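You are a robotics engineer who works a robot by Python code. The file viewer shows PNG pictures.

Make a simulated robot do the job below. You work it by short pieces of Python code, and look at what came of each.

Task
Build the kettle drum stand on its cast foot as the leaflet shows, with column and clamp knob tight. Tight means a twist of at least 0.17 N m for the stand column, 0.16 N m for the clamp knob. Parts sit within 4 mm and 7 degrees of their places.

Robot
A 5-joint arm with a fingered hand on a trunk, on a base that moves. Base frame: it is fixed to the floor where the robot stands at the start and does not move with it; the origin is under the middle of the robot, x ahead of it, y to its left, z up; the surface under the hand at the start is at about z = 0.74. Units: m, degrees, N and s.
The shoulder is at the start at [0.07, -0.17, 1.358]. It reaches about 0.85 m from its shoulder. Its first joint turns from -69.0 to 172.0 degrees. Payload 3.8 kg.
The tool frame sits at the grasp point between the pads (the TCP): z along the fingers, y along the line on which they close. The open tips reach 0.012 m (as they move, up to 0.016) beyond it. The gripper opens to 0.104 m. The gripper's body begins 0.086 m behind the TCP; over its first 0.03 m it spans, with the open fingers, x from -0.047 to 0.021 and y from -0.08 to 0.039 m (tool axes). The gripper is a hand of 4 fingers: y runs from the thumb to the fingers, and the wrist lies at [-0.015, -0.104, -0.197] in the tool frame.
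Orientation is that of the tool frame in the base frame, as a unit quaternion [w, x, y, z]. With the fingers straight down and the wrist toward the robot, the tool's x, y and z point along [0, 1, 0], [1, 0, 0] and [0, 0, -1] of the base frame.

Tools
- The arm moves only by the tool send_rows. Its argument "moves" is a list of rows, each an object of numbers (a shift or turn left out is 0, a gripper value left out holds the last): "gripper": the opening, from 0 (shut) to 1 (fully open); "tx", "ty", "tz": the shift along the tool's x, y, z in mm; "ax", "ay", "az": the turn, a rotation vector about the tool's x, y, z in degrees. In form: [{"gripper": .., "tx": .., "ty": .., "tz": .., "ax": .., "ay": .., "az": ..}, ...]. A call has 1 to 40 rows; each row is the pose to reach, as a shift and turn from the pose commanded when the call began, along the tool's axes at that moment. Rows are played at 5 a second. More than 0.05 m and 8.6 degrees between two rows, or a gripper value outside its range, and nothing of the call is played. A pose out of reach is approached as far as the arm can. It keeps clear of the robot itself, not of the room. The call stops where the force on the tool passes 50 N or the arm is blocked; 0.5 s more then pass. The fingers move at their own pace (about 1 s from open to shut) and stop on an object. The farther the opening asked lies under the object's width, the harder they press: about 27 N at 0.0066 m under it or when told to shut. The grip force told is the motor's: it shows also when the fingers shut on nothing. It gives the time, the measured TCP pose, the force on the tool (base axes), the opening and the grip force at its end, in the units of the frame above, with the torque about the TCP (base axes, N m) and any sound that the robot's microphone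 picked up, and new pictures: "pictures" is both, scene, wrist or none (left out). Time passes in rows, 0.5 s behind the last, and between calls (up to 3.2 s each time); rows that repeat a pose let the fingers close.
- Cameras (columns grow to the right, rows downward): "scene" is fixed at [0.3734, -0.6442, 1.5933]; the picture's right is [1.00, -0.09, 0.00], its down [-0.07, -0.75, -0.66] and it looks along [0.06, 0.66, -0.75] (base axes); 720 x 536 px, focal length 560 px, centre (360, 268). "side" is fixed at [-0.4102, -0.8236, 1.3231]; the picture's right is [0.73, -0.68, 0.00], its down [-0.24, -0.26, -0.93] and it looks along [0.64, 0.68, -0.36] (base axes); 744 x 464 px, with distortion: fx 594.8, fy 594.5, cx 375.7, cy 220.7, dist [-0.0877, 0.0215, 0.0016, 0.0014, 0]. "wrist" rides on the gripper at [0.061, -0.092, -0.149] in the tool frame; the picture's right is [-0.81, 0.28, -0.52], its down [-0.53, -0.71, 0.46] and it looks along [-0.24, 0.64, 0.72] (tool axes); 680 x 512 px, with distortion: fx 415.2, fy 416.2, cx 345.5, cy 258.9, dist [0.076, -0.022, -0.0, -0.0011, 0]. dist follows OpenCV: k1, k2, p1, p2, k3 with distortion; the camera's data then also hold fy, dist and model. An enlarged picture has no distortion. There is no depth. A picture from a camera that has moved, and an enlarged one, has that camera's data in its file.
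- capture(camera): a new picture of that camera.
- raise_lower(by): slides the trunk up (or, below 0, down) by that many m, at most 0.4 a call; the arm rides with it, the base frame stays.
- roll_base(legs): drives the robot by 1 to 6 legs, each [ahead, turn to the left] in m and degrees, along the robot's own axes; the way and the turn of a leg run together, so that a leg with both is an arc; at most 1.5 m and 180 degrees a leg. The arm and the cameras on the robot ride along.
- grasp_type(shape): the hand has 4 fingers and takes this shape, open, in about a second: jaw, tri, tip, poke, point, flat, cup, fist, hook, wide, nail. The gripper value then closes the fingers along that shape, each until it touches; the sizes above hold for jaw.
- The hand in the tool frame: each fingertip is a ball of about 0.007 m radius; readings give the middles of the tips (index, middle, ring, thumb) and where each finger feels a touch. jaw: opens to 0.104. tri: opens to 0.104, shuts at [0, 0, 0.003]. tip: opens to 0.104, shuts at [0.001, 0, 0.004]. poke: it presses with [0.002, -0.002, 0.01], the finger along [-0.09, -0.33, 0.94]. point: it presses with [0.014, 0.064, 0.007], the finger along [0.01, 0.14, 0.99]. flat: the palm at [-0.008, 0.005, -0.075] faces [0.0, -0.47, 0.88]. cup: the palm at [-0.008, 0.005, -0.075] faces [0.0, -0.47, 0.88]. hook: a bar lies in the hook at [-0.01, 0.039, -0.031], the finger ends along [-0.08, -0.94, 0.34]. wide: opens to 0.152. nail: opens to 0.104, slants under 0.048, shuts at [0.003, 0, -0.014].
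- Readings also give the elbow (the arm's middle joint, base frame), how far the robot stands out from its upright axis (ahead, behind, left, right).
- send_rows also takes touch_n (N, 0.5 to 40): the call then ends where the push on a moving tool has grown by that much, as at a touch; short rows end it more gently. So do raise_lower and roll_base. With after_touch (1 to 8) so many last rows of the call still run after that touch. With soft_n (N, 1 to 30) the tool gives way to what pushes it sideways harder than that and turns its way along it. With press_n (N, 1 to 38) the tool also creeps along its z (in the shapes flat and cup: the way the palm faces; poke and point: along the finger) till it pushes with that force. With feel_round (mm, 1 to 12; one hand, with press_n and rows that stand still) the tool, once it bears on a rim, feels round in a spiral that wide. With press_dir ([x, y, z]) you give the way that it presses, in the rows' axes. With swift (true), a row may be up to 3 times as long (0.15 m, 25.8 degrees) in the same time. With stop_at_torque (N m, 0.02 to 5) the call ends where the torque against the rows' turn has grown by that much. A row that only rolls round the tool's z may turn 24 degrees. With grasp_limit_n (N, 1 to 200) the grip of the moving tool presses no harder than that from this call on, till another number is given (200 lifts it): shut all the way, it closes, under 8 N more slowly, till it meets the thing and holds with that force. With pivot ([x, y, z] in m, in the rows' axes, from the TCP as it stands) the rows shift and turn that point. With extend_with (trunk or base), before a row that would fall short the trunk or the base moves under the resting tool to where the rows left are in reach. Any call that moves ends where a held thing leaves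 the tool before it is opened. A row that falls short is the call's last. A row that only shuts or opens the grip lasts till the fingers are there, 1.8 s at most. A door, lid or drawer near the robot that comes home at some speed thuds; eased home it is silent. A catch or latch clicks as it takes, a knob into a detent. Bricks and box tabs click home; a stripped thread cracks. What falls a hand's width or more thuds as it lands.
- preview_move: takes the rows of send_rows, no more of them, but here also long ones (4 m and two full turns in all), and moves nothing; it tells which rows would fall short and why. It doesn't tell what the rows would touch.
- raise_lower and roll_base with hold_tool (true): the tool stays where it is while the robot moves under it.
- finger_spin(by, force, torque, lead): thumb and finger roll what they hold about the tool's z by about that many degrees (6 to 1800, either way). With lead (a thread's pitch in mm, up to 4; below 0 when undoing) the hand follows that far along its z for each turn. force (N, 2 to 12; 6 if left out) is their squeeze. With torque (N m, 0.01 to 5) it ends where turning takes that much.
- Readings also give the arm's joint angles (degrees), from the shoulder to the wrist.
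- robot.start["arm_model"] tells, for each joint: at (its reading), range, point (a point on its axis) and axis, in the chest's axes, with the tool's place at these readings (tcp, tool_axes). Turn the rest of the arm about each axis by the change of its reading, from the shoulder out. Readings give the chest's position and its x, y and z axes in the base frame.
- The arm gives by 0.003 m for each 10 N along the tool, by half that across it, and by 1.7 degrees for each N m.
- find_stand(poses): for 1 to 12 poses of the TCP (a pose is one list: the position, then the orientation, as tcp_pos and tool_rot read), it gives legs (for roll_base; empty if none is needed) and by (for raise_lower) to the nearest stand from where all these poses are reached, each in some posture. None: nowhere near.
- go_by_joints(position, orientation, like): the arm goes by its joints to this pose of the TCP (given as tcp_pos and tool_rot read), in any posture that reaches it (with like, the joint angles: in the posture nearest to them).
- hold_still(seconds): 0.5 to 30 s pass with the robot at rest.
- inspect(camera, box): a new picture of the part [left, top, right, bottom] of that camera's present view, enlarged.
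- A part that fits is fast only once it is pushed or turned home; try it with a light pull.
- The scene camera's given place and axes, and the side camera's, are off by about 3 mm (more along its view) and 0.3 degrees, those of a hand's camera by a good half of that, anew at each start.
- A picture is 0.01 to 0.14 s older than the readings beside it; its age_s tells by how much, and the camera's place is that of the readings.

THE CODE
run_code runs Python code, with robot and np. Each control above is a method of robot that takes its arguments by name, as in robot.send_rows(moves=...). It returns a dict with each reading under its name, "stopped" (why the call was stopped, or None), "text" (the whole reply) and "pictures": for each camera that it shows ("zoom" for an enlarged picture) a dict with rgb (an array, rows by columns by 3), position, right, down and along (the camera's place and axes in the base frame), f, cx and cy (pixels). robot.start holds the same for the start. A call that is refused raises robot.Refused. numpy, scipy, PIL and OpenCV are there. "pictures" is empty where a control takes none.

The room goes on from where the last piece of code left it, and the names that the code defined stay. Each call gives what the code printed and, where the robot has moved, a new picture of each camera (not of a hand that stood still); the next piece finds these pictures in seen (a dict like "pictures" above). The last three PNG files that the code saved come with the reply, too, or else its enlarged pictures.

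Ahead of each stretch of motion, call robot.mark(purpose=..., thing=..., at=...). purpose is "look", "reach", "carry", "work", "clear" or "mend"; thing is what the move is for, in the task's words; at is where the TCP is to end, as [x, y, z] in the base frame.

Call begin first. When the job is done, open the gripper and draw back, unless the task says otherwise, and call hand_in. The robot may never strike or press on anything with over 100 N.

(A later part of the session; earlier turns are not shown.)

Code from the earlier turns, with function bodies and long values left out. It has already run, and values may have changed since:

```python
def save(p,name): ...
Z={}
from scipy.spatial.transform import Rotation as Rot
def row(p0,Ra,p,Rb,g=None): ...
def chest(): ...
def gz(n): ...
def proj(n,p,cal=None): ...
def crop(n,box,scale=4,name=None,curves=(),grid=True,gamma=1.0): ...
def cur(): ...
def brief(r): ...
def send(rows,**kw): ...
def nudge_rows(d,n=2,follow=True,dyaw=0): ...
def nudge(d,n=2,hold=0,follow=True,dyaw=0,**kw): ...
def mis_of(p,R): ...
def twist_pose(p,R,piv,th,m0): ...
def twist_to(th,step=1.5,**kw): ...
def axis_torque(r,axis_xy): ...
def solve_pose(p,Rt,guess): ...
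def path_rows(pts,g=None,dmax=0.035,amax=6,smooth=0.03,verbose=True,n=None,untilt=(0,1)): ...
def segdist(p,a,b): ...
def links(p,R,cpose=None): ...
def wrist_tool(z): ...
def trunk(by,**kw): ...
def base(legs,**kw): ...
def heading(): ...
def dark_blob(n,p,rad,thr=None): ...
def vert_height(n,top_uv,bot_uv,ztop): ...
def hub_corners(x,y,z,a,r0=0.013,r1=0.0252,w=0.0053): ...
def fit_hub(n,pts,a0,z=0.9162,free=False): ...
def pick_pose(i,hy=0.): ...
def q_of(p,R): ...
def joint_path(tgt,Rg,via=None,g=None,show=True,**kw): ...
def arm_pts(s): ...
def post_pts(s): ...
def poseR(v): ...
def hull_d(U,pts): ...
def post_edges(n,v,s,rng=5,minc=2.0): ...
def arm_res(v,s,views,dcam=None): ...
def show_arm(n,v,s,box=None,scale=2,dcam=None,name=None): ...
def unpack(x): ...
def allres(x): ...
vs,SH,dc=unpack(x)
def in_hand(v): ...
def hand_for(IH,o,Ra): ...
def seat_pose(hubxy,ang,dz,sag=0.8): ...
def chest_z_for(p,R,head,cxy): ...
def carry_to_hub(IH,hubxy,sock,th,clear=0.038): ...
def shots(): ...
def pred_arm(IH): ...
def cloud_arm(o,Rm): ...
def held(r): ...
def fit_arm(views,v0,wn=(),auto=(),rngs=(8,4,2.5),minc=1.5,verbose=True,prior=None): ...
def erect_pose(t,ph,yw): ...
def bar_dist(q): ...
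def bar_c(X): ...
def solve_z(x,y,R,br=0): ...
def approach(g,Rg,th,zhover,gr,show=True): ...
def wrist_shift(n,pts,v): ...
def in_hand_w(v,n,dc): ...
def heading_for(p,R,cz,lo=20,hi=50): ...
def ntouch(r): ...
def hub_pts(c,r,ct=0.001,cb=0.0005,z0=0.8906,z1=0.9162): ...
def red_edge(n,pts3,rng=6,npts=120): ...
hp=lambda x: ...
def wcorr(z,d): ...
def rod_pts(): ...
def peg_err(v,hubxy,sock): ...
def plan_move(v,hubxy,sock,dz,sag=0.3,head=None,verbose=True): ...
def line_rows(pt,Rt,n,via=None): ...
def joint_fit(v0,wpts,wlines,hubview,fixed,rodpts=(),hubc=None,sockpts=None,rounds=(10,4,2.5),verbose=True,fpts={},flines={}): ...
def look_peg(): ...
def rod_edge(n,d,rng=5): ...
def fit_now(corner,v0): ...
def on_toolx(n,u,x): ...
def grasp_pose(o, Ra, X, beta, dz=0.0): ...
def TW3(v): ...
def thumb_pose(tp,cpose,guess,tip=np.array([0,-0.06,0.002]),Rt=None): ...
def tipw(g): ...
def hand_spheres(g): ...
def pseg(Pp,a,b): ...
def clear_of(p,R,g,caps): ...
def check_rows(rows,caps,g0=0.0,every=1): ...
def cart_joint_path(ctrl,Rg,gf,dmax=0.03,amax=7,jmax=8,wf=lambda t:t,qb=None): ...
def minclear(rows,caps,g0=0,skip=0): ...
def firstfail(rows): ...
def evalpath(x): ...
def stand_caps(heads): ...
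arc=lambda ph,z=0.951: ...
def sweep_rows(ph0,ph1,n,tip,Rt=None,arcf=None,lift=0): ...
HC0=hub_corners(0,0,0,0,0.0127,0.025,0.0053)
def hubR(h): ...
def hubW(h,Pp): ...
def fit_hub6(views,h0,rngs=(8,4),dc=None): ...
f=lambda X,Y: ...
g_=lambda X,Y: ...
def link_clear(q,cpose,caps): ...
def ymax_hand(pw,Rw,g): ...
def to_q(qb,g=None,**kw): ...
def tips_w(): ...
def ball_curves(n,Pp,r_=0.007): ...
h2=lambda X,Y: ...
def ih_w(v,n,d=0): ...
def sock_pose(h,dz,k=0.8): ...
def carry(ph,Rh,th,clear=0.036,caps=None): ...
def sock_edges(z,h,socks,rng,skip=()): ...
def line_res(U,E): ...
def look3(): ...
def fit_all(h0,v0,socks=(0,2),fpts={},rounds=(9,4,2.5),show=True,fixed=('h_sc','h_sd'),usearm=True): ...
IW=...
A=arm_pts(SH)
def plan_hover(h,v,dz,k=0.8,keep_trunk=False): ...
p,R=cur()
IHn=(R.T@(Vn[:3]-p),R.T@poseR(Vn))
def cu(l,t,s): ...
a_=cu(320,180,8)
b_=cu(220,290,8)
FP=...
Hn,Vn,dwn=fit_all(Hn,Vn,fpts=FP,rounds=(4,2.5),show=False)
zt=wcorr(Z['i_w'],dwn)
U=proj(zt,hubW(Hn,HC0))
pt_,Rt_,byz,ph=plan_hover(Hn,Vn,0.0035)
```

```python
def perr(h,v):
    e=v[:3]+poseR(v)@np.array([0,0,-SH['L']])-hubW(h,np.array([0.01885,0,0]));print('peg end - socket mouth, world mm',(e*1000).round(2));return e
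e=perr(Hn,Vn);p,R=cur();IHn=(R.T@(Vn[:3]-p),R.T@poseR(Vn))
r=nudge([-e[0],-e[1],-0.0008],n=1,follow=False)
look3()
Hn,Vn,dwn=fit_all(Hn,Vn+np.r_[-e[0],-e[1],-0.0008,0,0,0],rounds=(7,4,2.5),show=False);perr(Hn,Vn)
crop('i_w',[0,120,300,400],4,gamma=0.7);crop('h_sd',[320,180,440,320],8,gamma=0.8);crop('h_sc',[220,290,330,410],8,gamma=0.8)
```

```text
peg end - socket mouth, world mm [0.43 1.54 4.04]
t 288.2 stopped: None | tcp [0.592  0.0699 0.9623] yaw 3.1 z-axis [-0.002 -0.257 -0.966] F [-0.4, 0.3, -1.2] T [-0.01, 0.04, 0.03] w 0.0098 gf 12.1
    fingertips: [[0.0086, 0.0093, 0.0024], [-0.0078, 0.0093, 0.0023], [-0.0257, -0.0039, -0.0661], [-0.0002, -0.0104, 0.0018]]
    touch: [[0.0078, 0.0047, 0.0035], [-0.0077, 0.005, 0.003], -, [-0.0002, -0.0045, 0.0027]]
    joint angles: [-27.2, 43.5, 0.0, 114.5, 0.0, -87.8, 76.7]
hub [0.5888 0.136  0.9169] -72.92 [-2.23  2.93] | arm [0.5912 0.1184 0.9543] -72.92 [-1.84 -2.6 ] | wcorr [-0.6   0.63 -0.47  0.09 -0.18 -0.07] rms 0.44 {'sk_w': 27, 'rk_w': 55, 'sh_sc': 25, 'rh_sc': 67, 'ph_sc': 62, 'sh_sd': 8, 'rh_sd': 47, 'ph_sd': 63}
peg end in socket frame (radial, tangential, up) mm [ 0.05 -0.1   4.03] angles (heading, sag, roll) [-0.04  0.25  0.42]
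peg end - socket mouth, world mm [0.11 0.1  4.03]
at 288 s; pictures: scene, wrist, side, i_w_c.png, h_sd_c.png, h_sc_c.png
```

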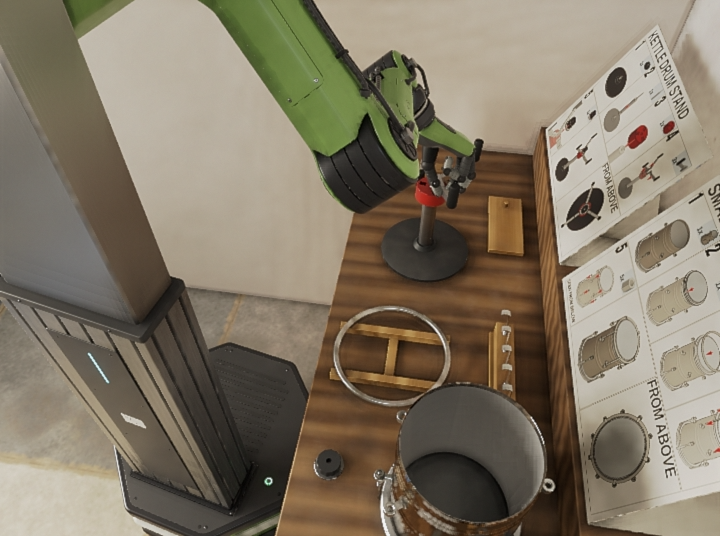

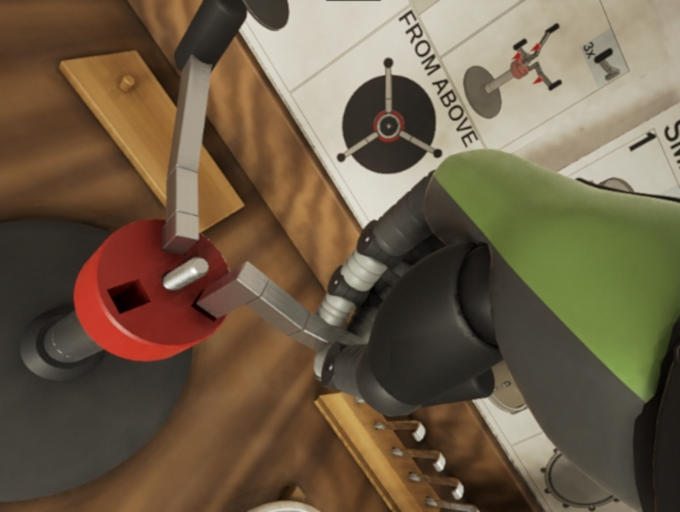

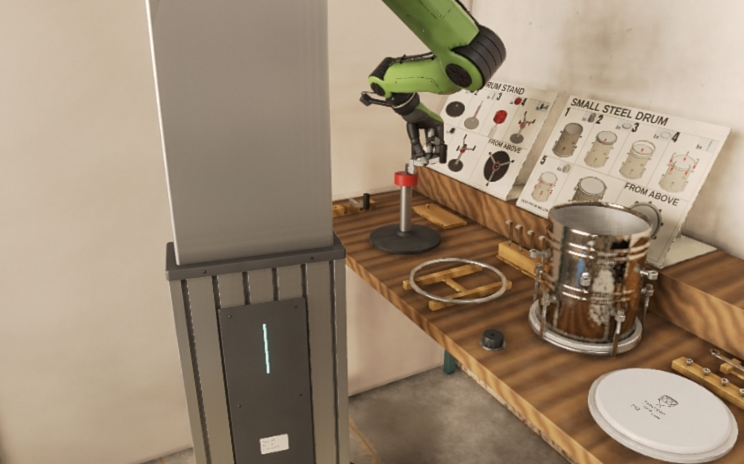

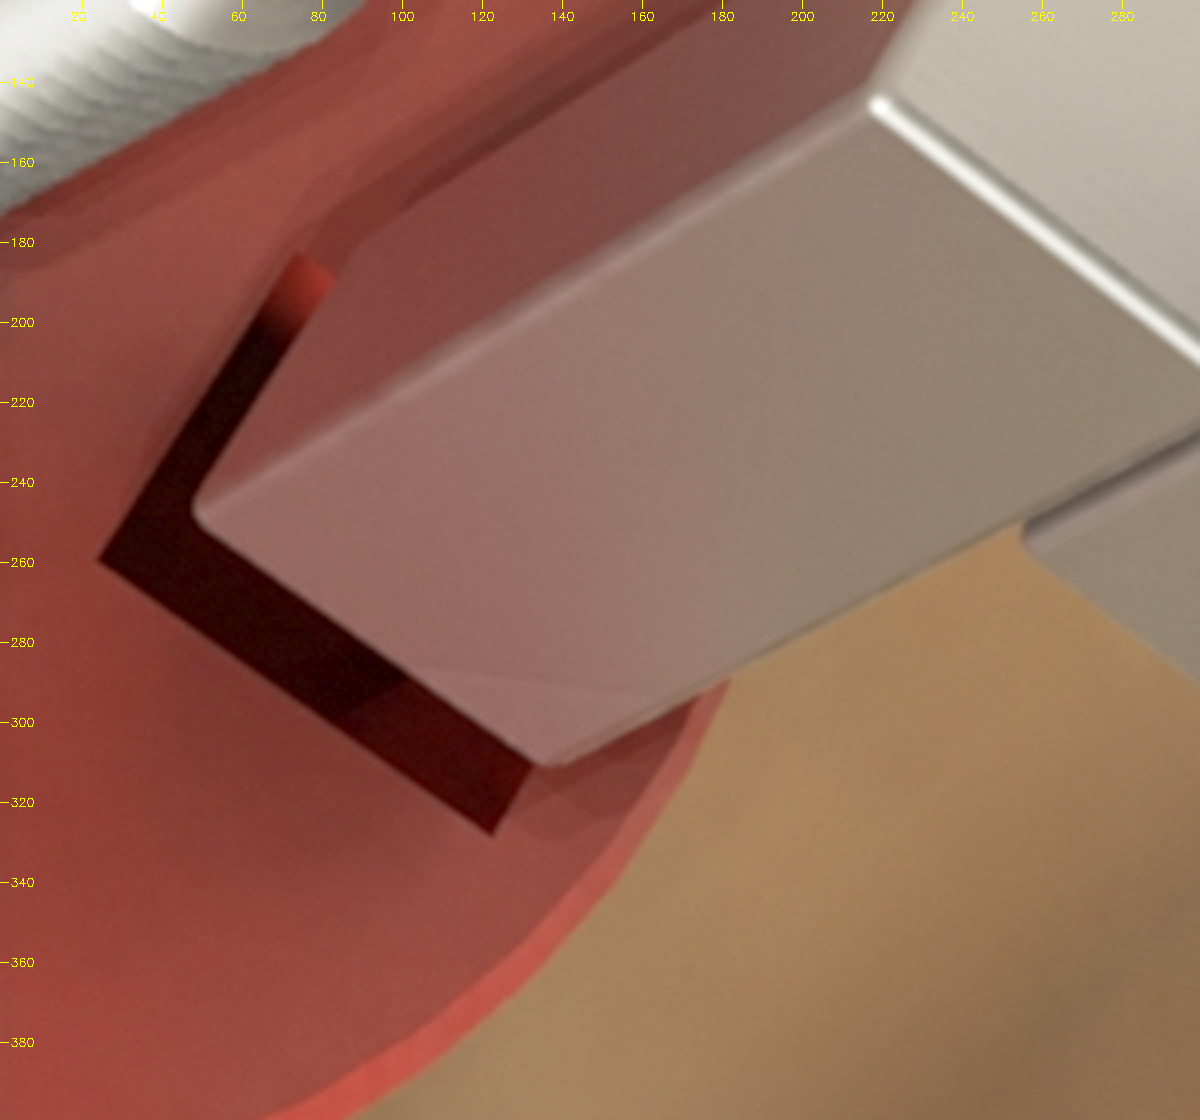

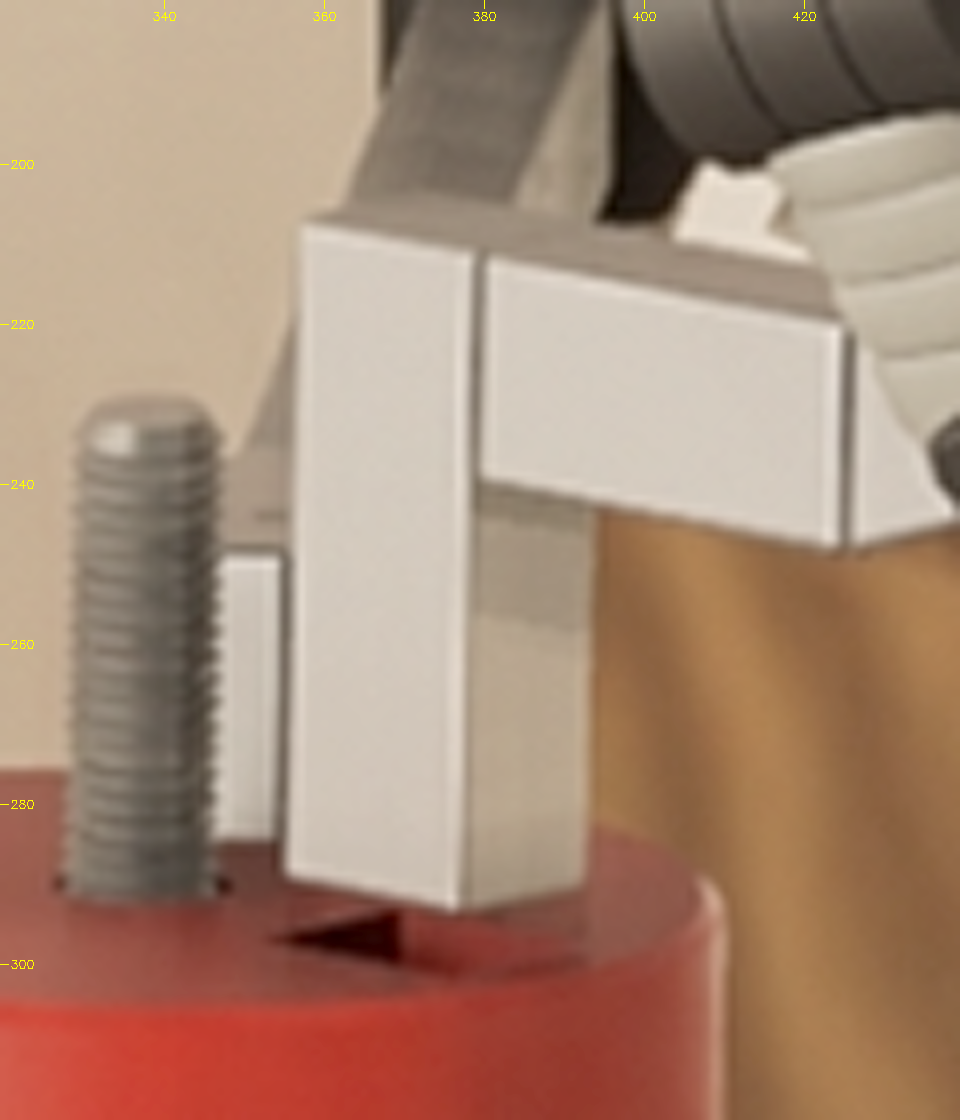

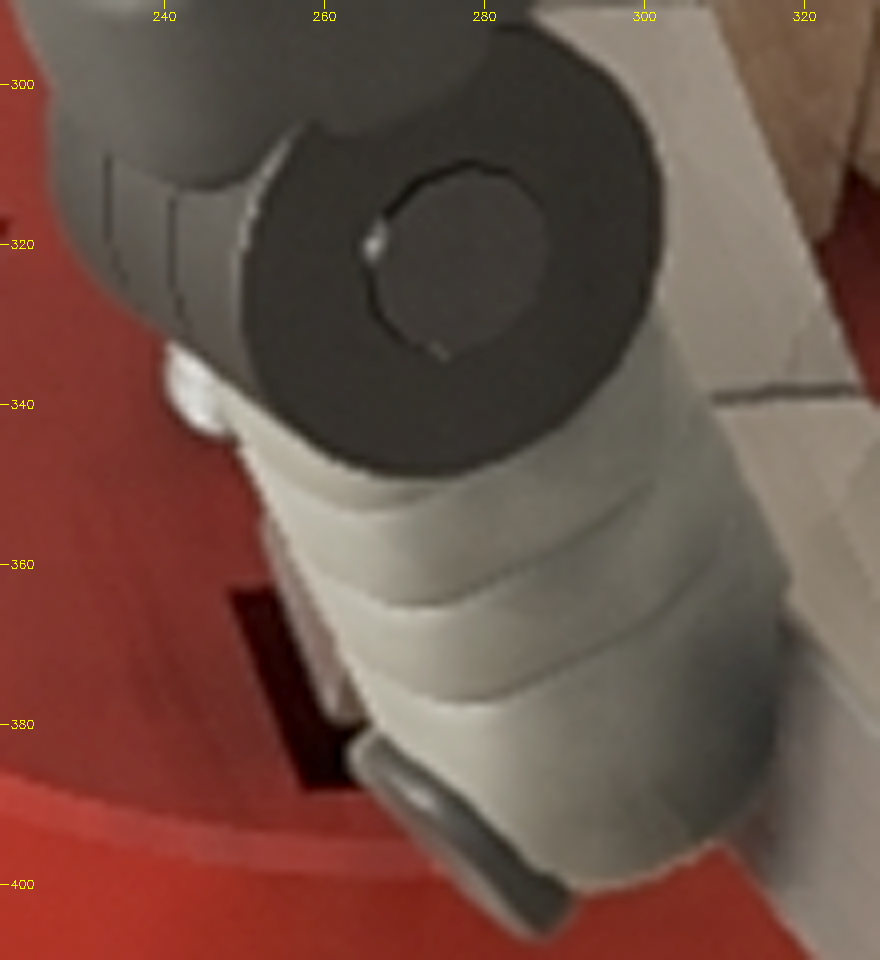

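```python
r=trunk(-0.025,touch_n=3)
look3();save(Z['k_w'],'k_w.png');crop('h_sd',[250,100,600,400],3,gamma=0.8)
```

```text
t 289.6 stopped: the force on the tool changed by as much as was asked; the commanded pose is now the measured one | tcp [0.594  0.07   0.9517] yaw 3.2 z-axis [-0.001 -0.258 -0.966] F [-0.1, -1.2, 1.3] T [0.01, 0.02, 0.04] w 0.009 gf 12.7
    fingertips: [[0.0088, 0.0089, 0.0032], [-0.0085, 0.0093, 0.0029], [-0.0257, -0.0039, -0.0661], [-0.0015, -0.0116, 0.0016]]
    touch: [[0.0086, 0.0046, 0.0034], [-0.0098, 0.0054, 0.0033], -, [-0.0002, -0.0046, 0.0022]]
    joint angles: [-27.2, 43.5, 0.0, 114.3, 0.0, -87.7, 76.7]
    stopped: the force on the tool changed by as much as was asked; the commanded pose is now the measured one
at 290 s; pictures: scene, wrist, side, k_w.png, h_sd_c.png
```

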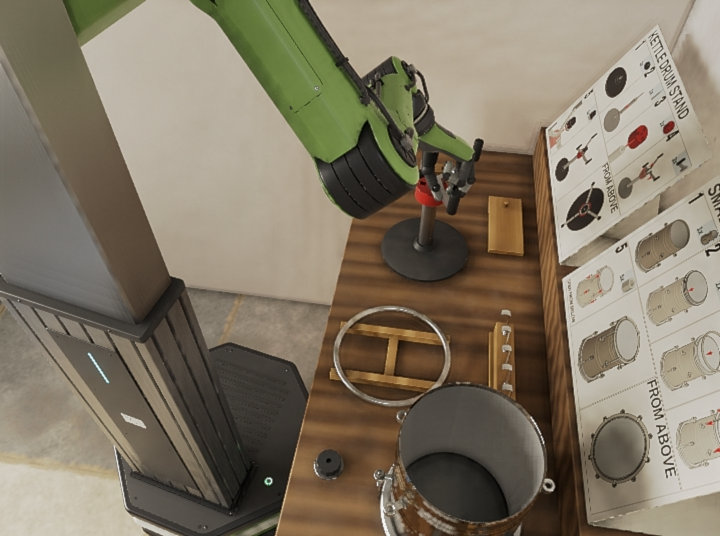

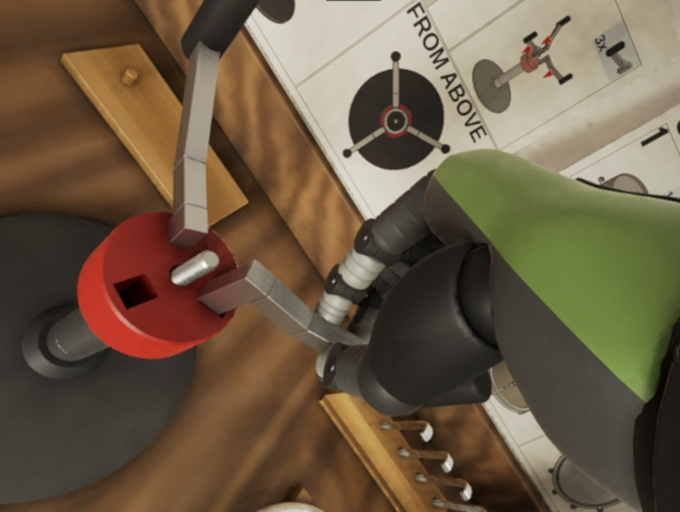

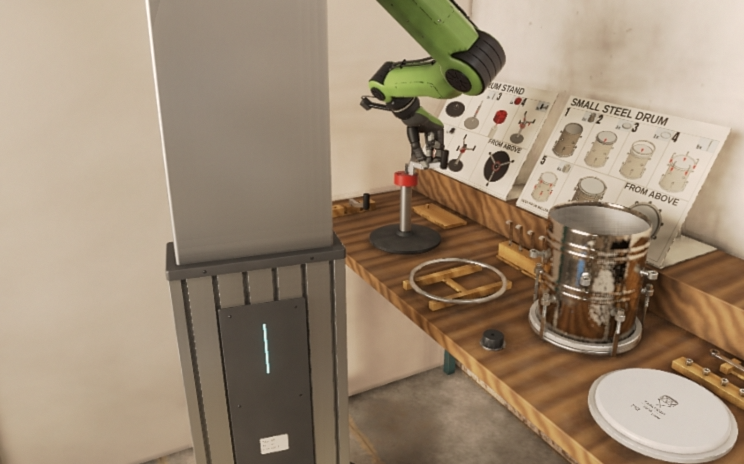

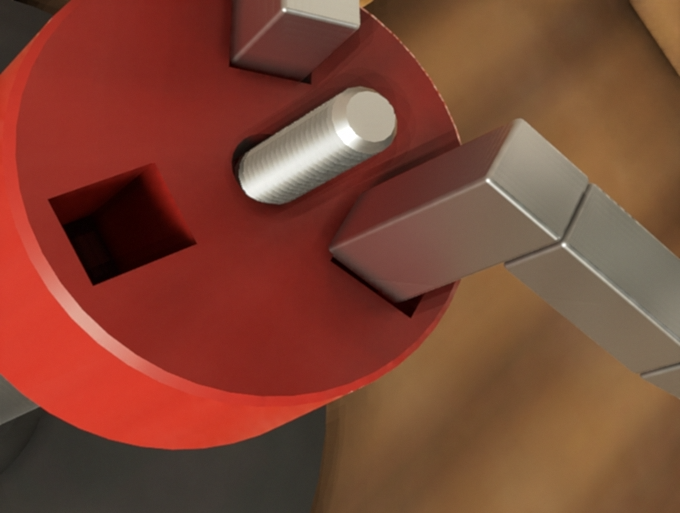

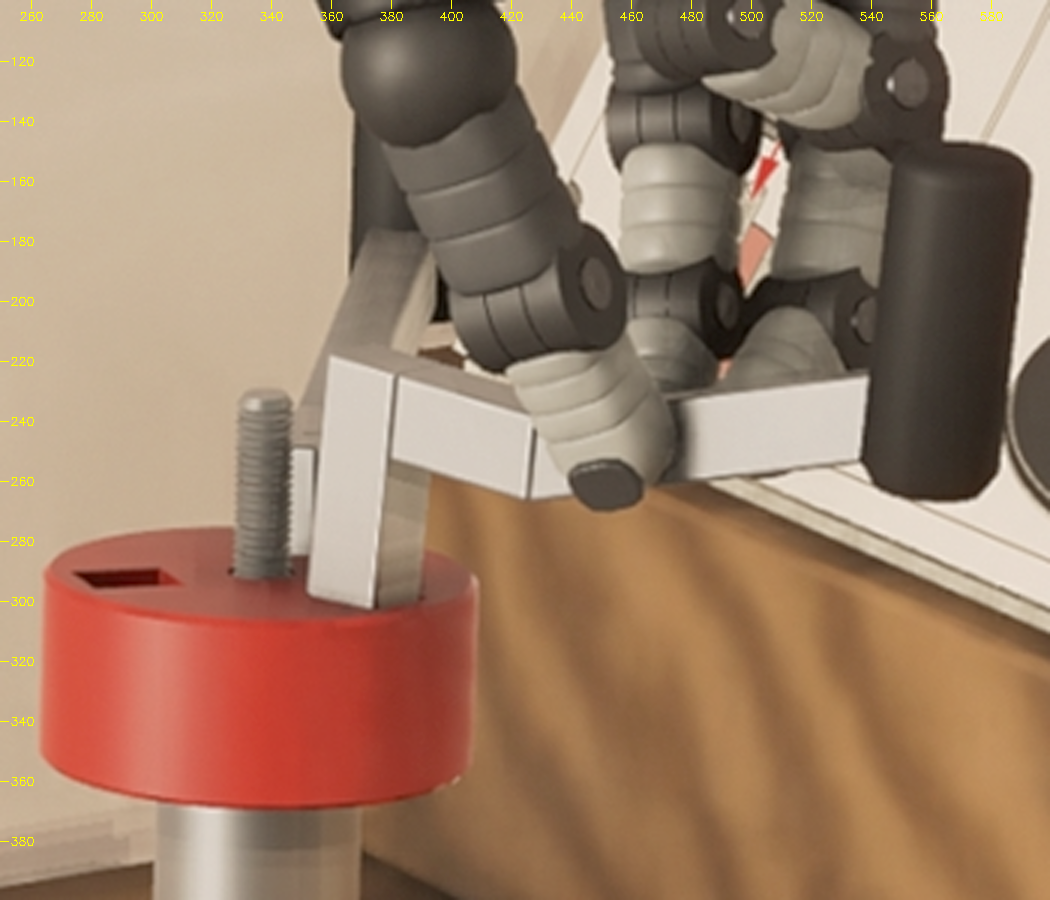

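```python
crop('i_w',[0,0,680,512],2,gamma=0.7);crop('h_sd',[320,200,440,320],8,gamma=0.8);crop('h_sc',[220,310,330,430],8,gamma=0.8)
```

```text
at 290 s; pictures: i_w_c.png, h_sd_c.png, h_sc_c.png
```

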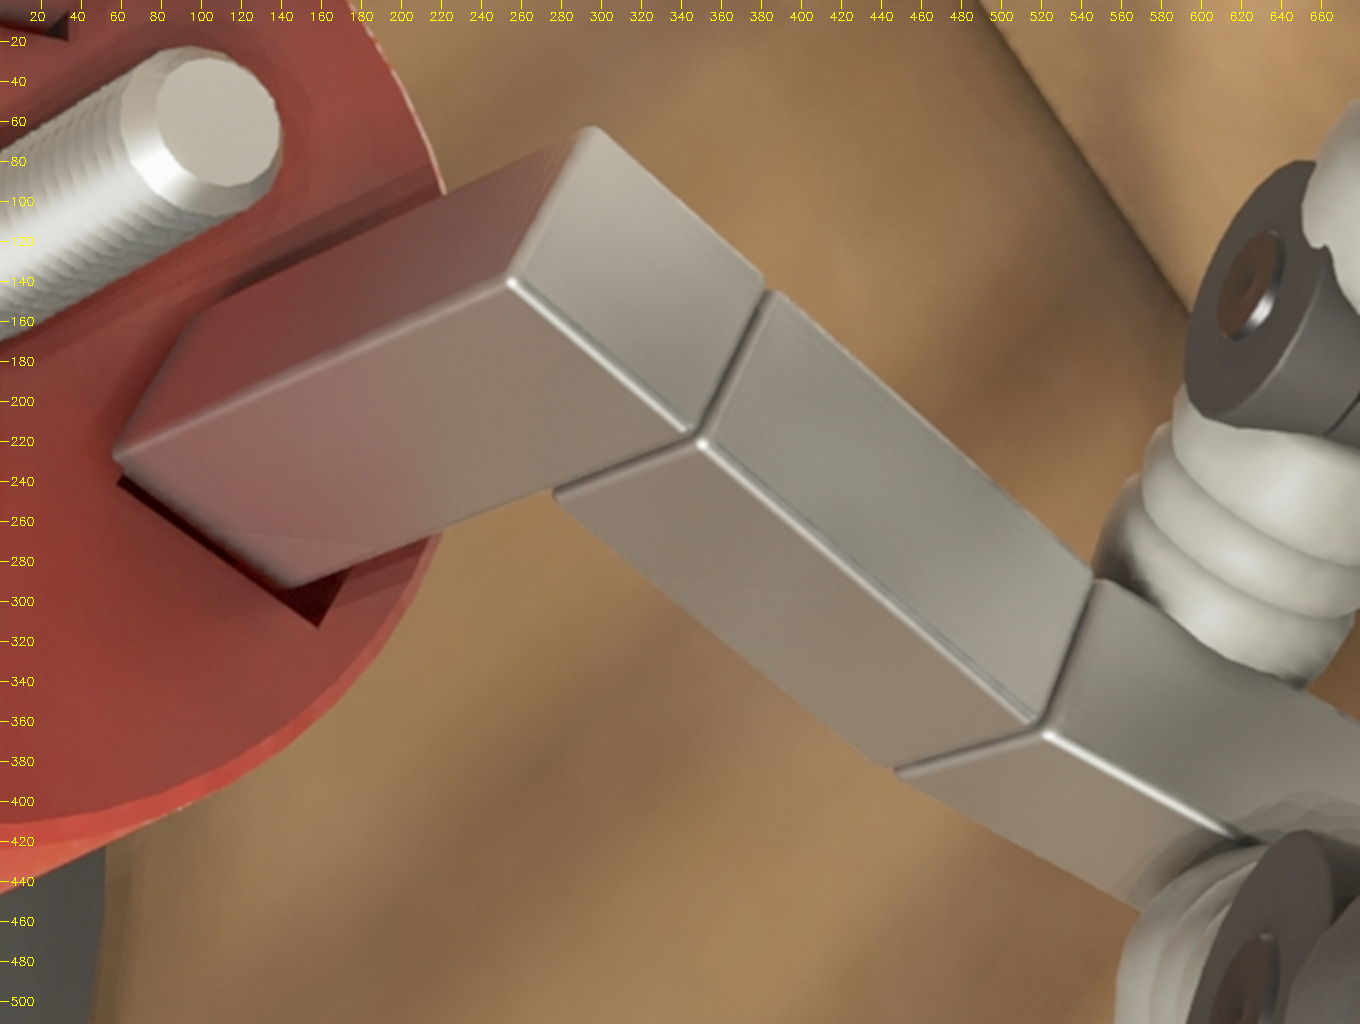

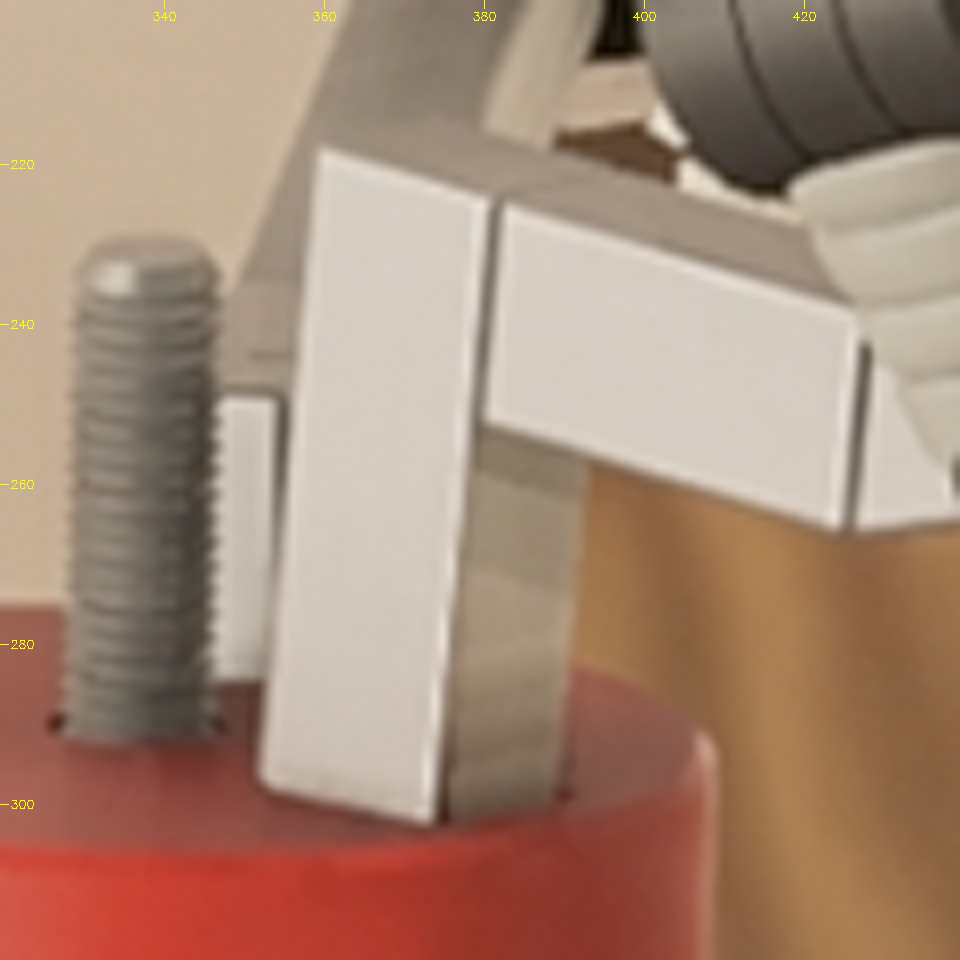

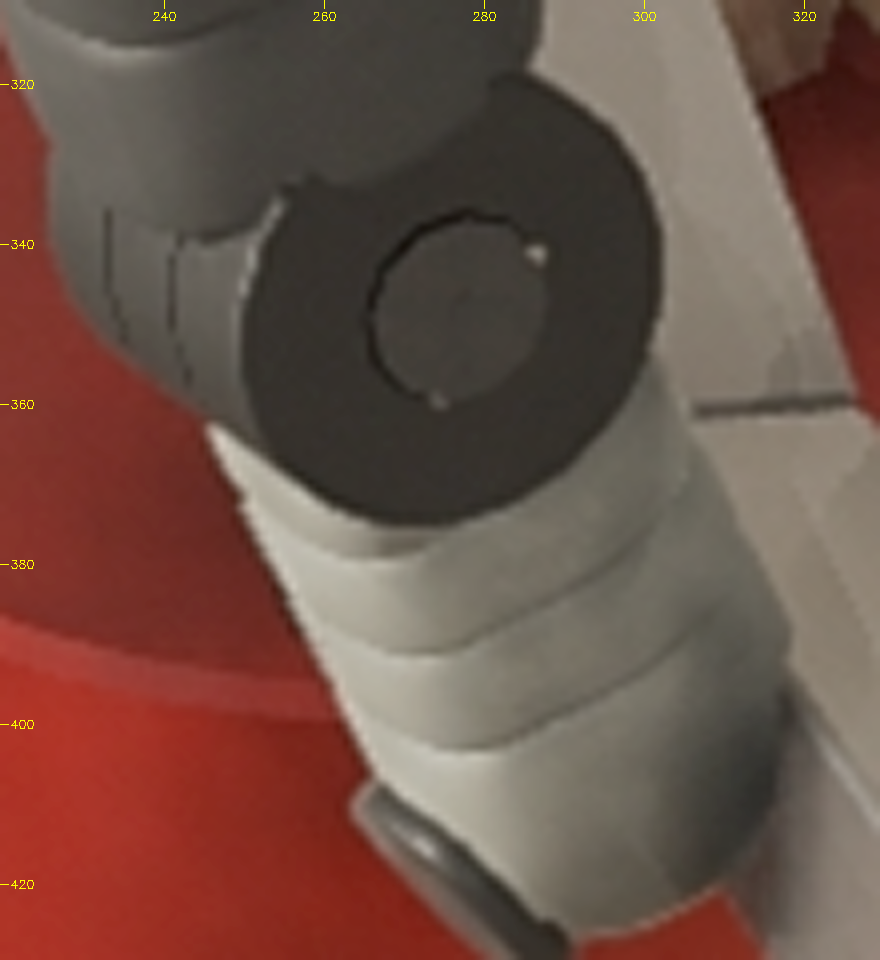

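```python
IW={'pts':{'tbr':h2(593,121),'tbl':h2(508,281),'tsr':h2(769,282),'tsl':h2(695,436),'usl':h2(550,488),'bbl':h2(108,456),'bsl':h2(289,590),'bbr':h2(193,316),'tkr':h2(1098,574),'tkl':h2(1039,727),'ukl':h2(889,771)},
    'lines':[(('ukl','ujl'),h2(1138,910)),(('tkr','tjr'),h2(1358,720)),(('tkl','tjl'),h2(1236,836))]}
a_=cu(320,200,8)
FP={'h_sd':{'tbl':a_(320,148),'bbl':a_(259,788),'ukl':a_(846,534),'tsl':a_(497,200)}}
v=Vn.copy();v[2]-=0.004;v[4]+=5
Hn,Vn,dwn=fit_all(Hn,v,fpts=FP,rounds=(9,5,3,2.5),show=True);perr(Hn,Vn)
for n in FP: print(n,{k:(proj(Z[n],poseR(Vn)@A[k]+Vn[:3])-u).round(1) for k,u in FP[n].items()})
zt=wcorr(Z['i_w'],dwn);U=proj(zt,hubW(Hn,HC0));print(U[:4].round(1),'seen',h2(116,483),h2(318,628))
print({k:(hubR(Hn).T@(poseR(Vn)@A[k]+Vn[:3]-Hn[:3])*1000).round(2) for k in ('bbl','bbr','bsl','bsr')})
```

```text
hub [0.5885 0.1363 0.9168] -72.78 [-1.48  3.2 ] | arm [0.5917 0.1172 0.9492] -72.44 [ 3.09 -2.6 ] | wcorr [ 0.22  1.07  0.07  0.1   0.01 -0.11] rms 0.45 {'sk_w': 22, 'rk_w': 53, 'sh_sc': 20, 'rh_sc': 61, 'ph_sc': 65, 'sh_sd': 0, 'rh_sd': 41, 'ph_sd': 65}
peg end in socket frame (radial, tangential, up) mm [-1.34  0.78 -0.58] angles (heading, sag, roll) [0.56 4.38 0.69]
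peg end - socket mouth, world mm [ 0.68  1.36 -0.66]
h_sd {'tbl': array([-0.5,  0.4]), 'bbl': array([-0.2, -0.8]), 'ukl': array([-0.3, -0.1]), 'tsl': array([-0.4,  0.8])}
[[ 57.2 242.1]
 [155.6 312.4]
 [199.8 232.6]
 [106.5 162.9]] seen [ 57.75 241.25] [158.75 313.75]
{'bbl': array([11.77, -4.1 , -0.2 ]), 'bbr': array([11.69,  5.55, -0.08]), 'bsl': array([23.33, -3.99, -1.08]), 'bsr': array([23.24,  5.66, -0.97])}
at 290 s; pictures: k_w2_c.png, h_sc_c.png, h_sd_c.png
```

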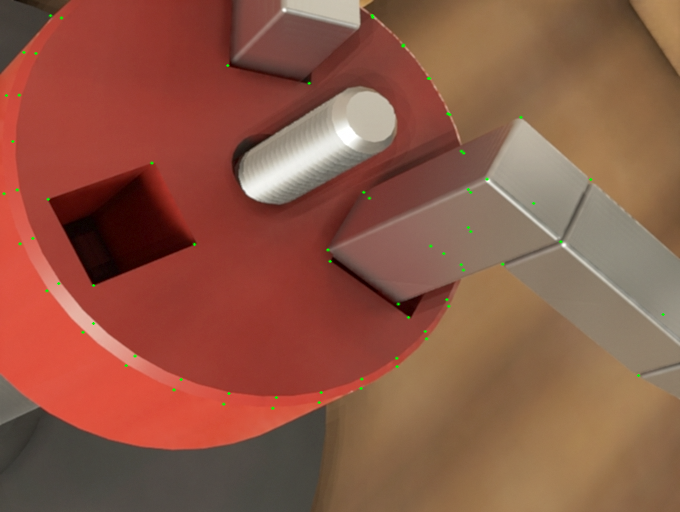

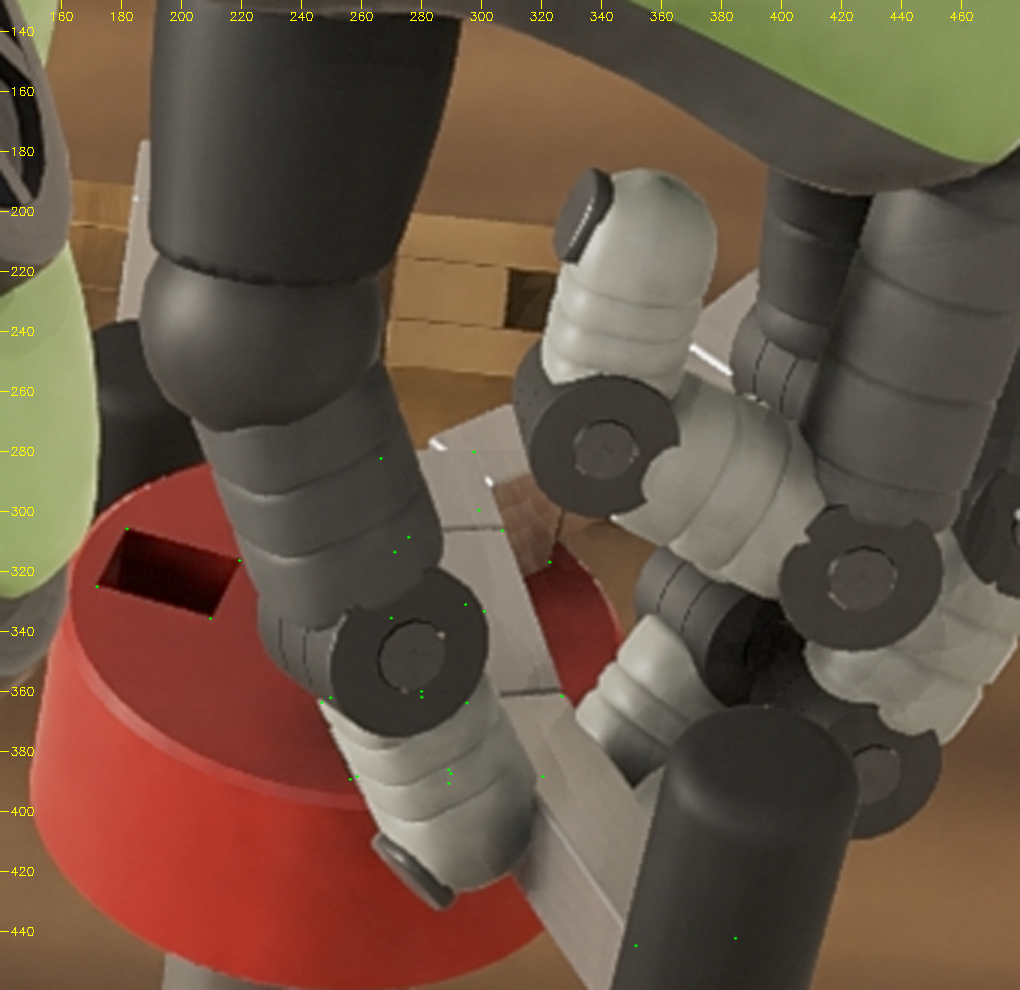

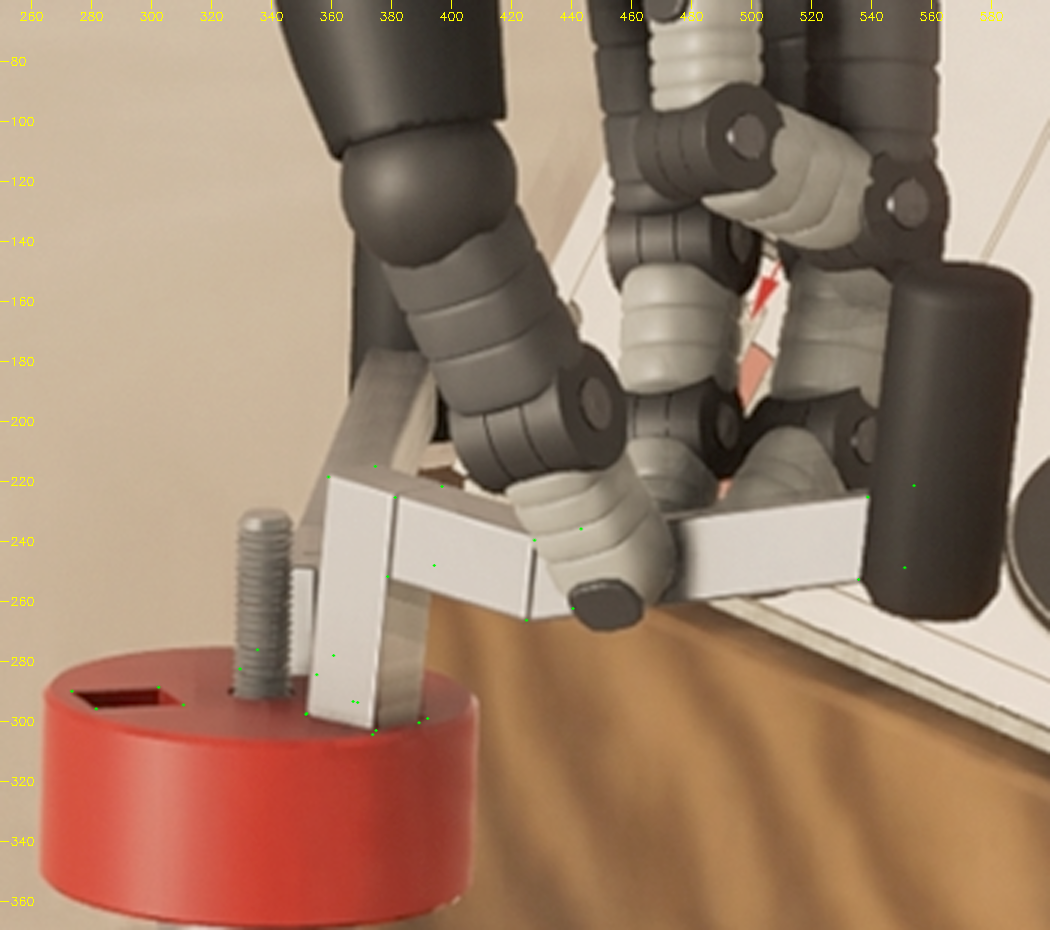

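```python
p,R=cur();ih=(R.T@(Vn[:3]-p),R.T@poseR(Vn))
def pose_in_socket(h,rad,tan,up,sag,roll=0.5,head=0):
    Ra_=hubR(h)@poseR([0,0,0,head,sag,roll]);b=hubW(h,np.array([0.01885+rad/1000,tan/1000,up/1000]))
    return hand_for(ih,b-Ra_@np.array([0,0,-SH['L']]),Ra_)
rows=[]
for args in ((-0.4,0.5,-0.6,4.2),(0.4,0.2,-0.7,3.6),(0.5,0.1,-1.2,2.6),(0.4,0.1,-2.0,1.6),(0.3,0.1,-2.8,1.0)):
    pp,Rp=pose_in_socket(Hn,*args);rows.append(row(p,R,pp,Rp));print(((pp-p)*1000).round(1),round(mis_of(pp,Rp)[0],2))
print(mis_of(p,R)[0])
```

```text
[-0.6 -0.8  0.2] 0.32
[-0.8 -1.3  0.6] -0.02
[-0.9 -0.7  1. ] -0.76
[-1. -0.  1.] -1.61
[-1.   0.5  0.7] -2.2
0.10643241708707146
at 290 s; pictures: none, as the robot has not moved
```

```python
robot.mark(purpose='mend',thing='arm 2',at=[0.593,0.069,0.940])
r=send(rows[:2])
look3();crop('i_w',[0,0,680,512],2,gamma=0.7);crop('h_sd',[320,200,440,320],8,gamma=0.8)
```

```text
t 290.4 stopped: None | tcp [0.592  0.0684 0.953 ] yaw 2.7 z-axis [-0.01  -0.272 -0.962] F [0.3, -0.5, 0.0] T [0.02, 0.01, 0.01] w 0.0088 gf 12.1
    fingertips: [[0.0084, 0.0096, 0.0026], [-0.0085, 0.0093, 0.0029], [-0.0257, -0.0039, -0.0661], [-0.0008, -0.0116, 0.0024]]
    touch: [[0.0089, 0.0053, 0.0035], [-0.0089, 0.0054, 0.0028], -, [-0.0004, -0.005, 0.0022]]
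    joint angles: [-26.7, 43.2, 0.0, 114.3, 0.0, -89.0, 76.2]
at 290 s; pictures: scene, wrist, side, i_w_c.png, h_sd_c.png
```

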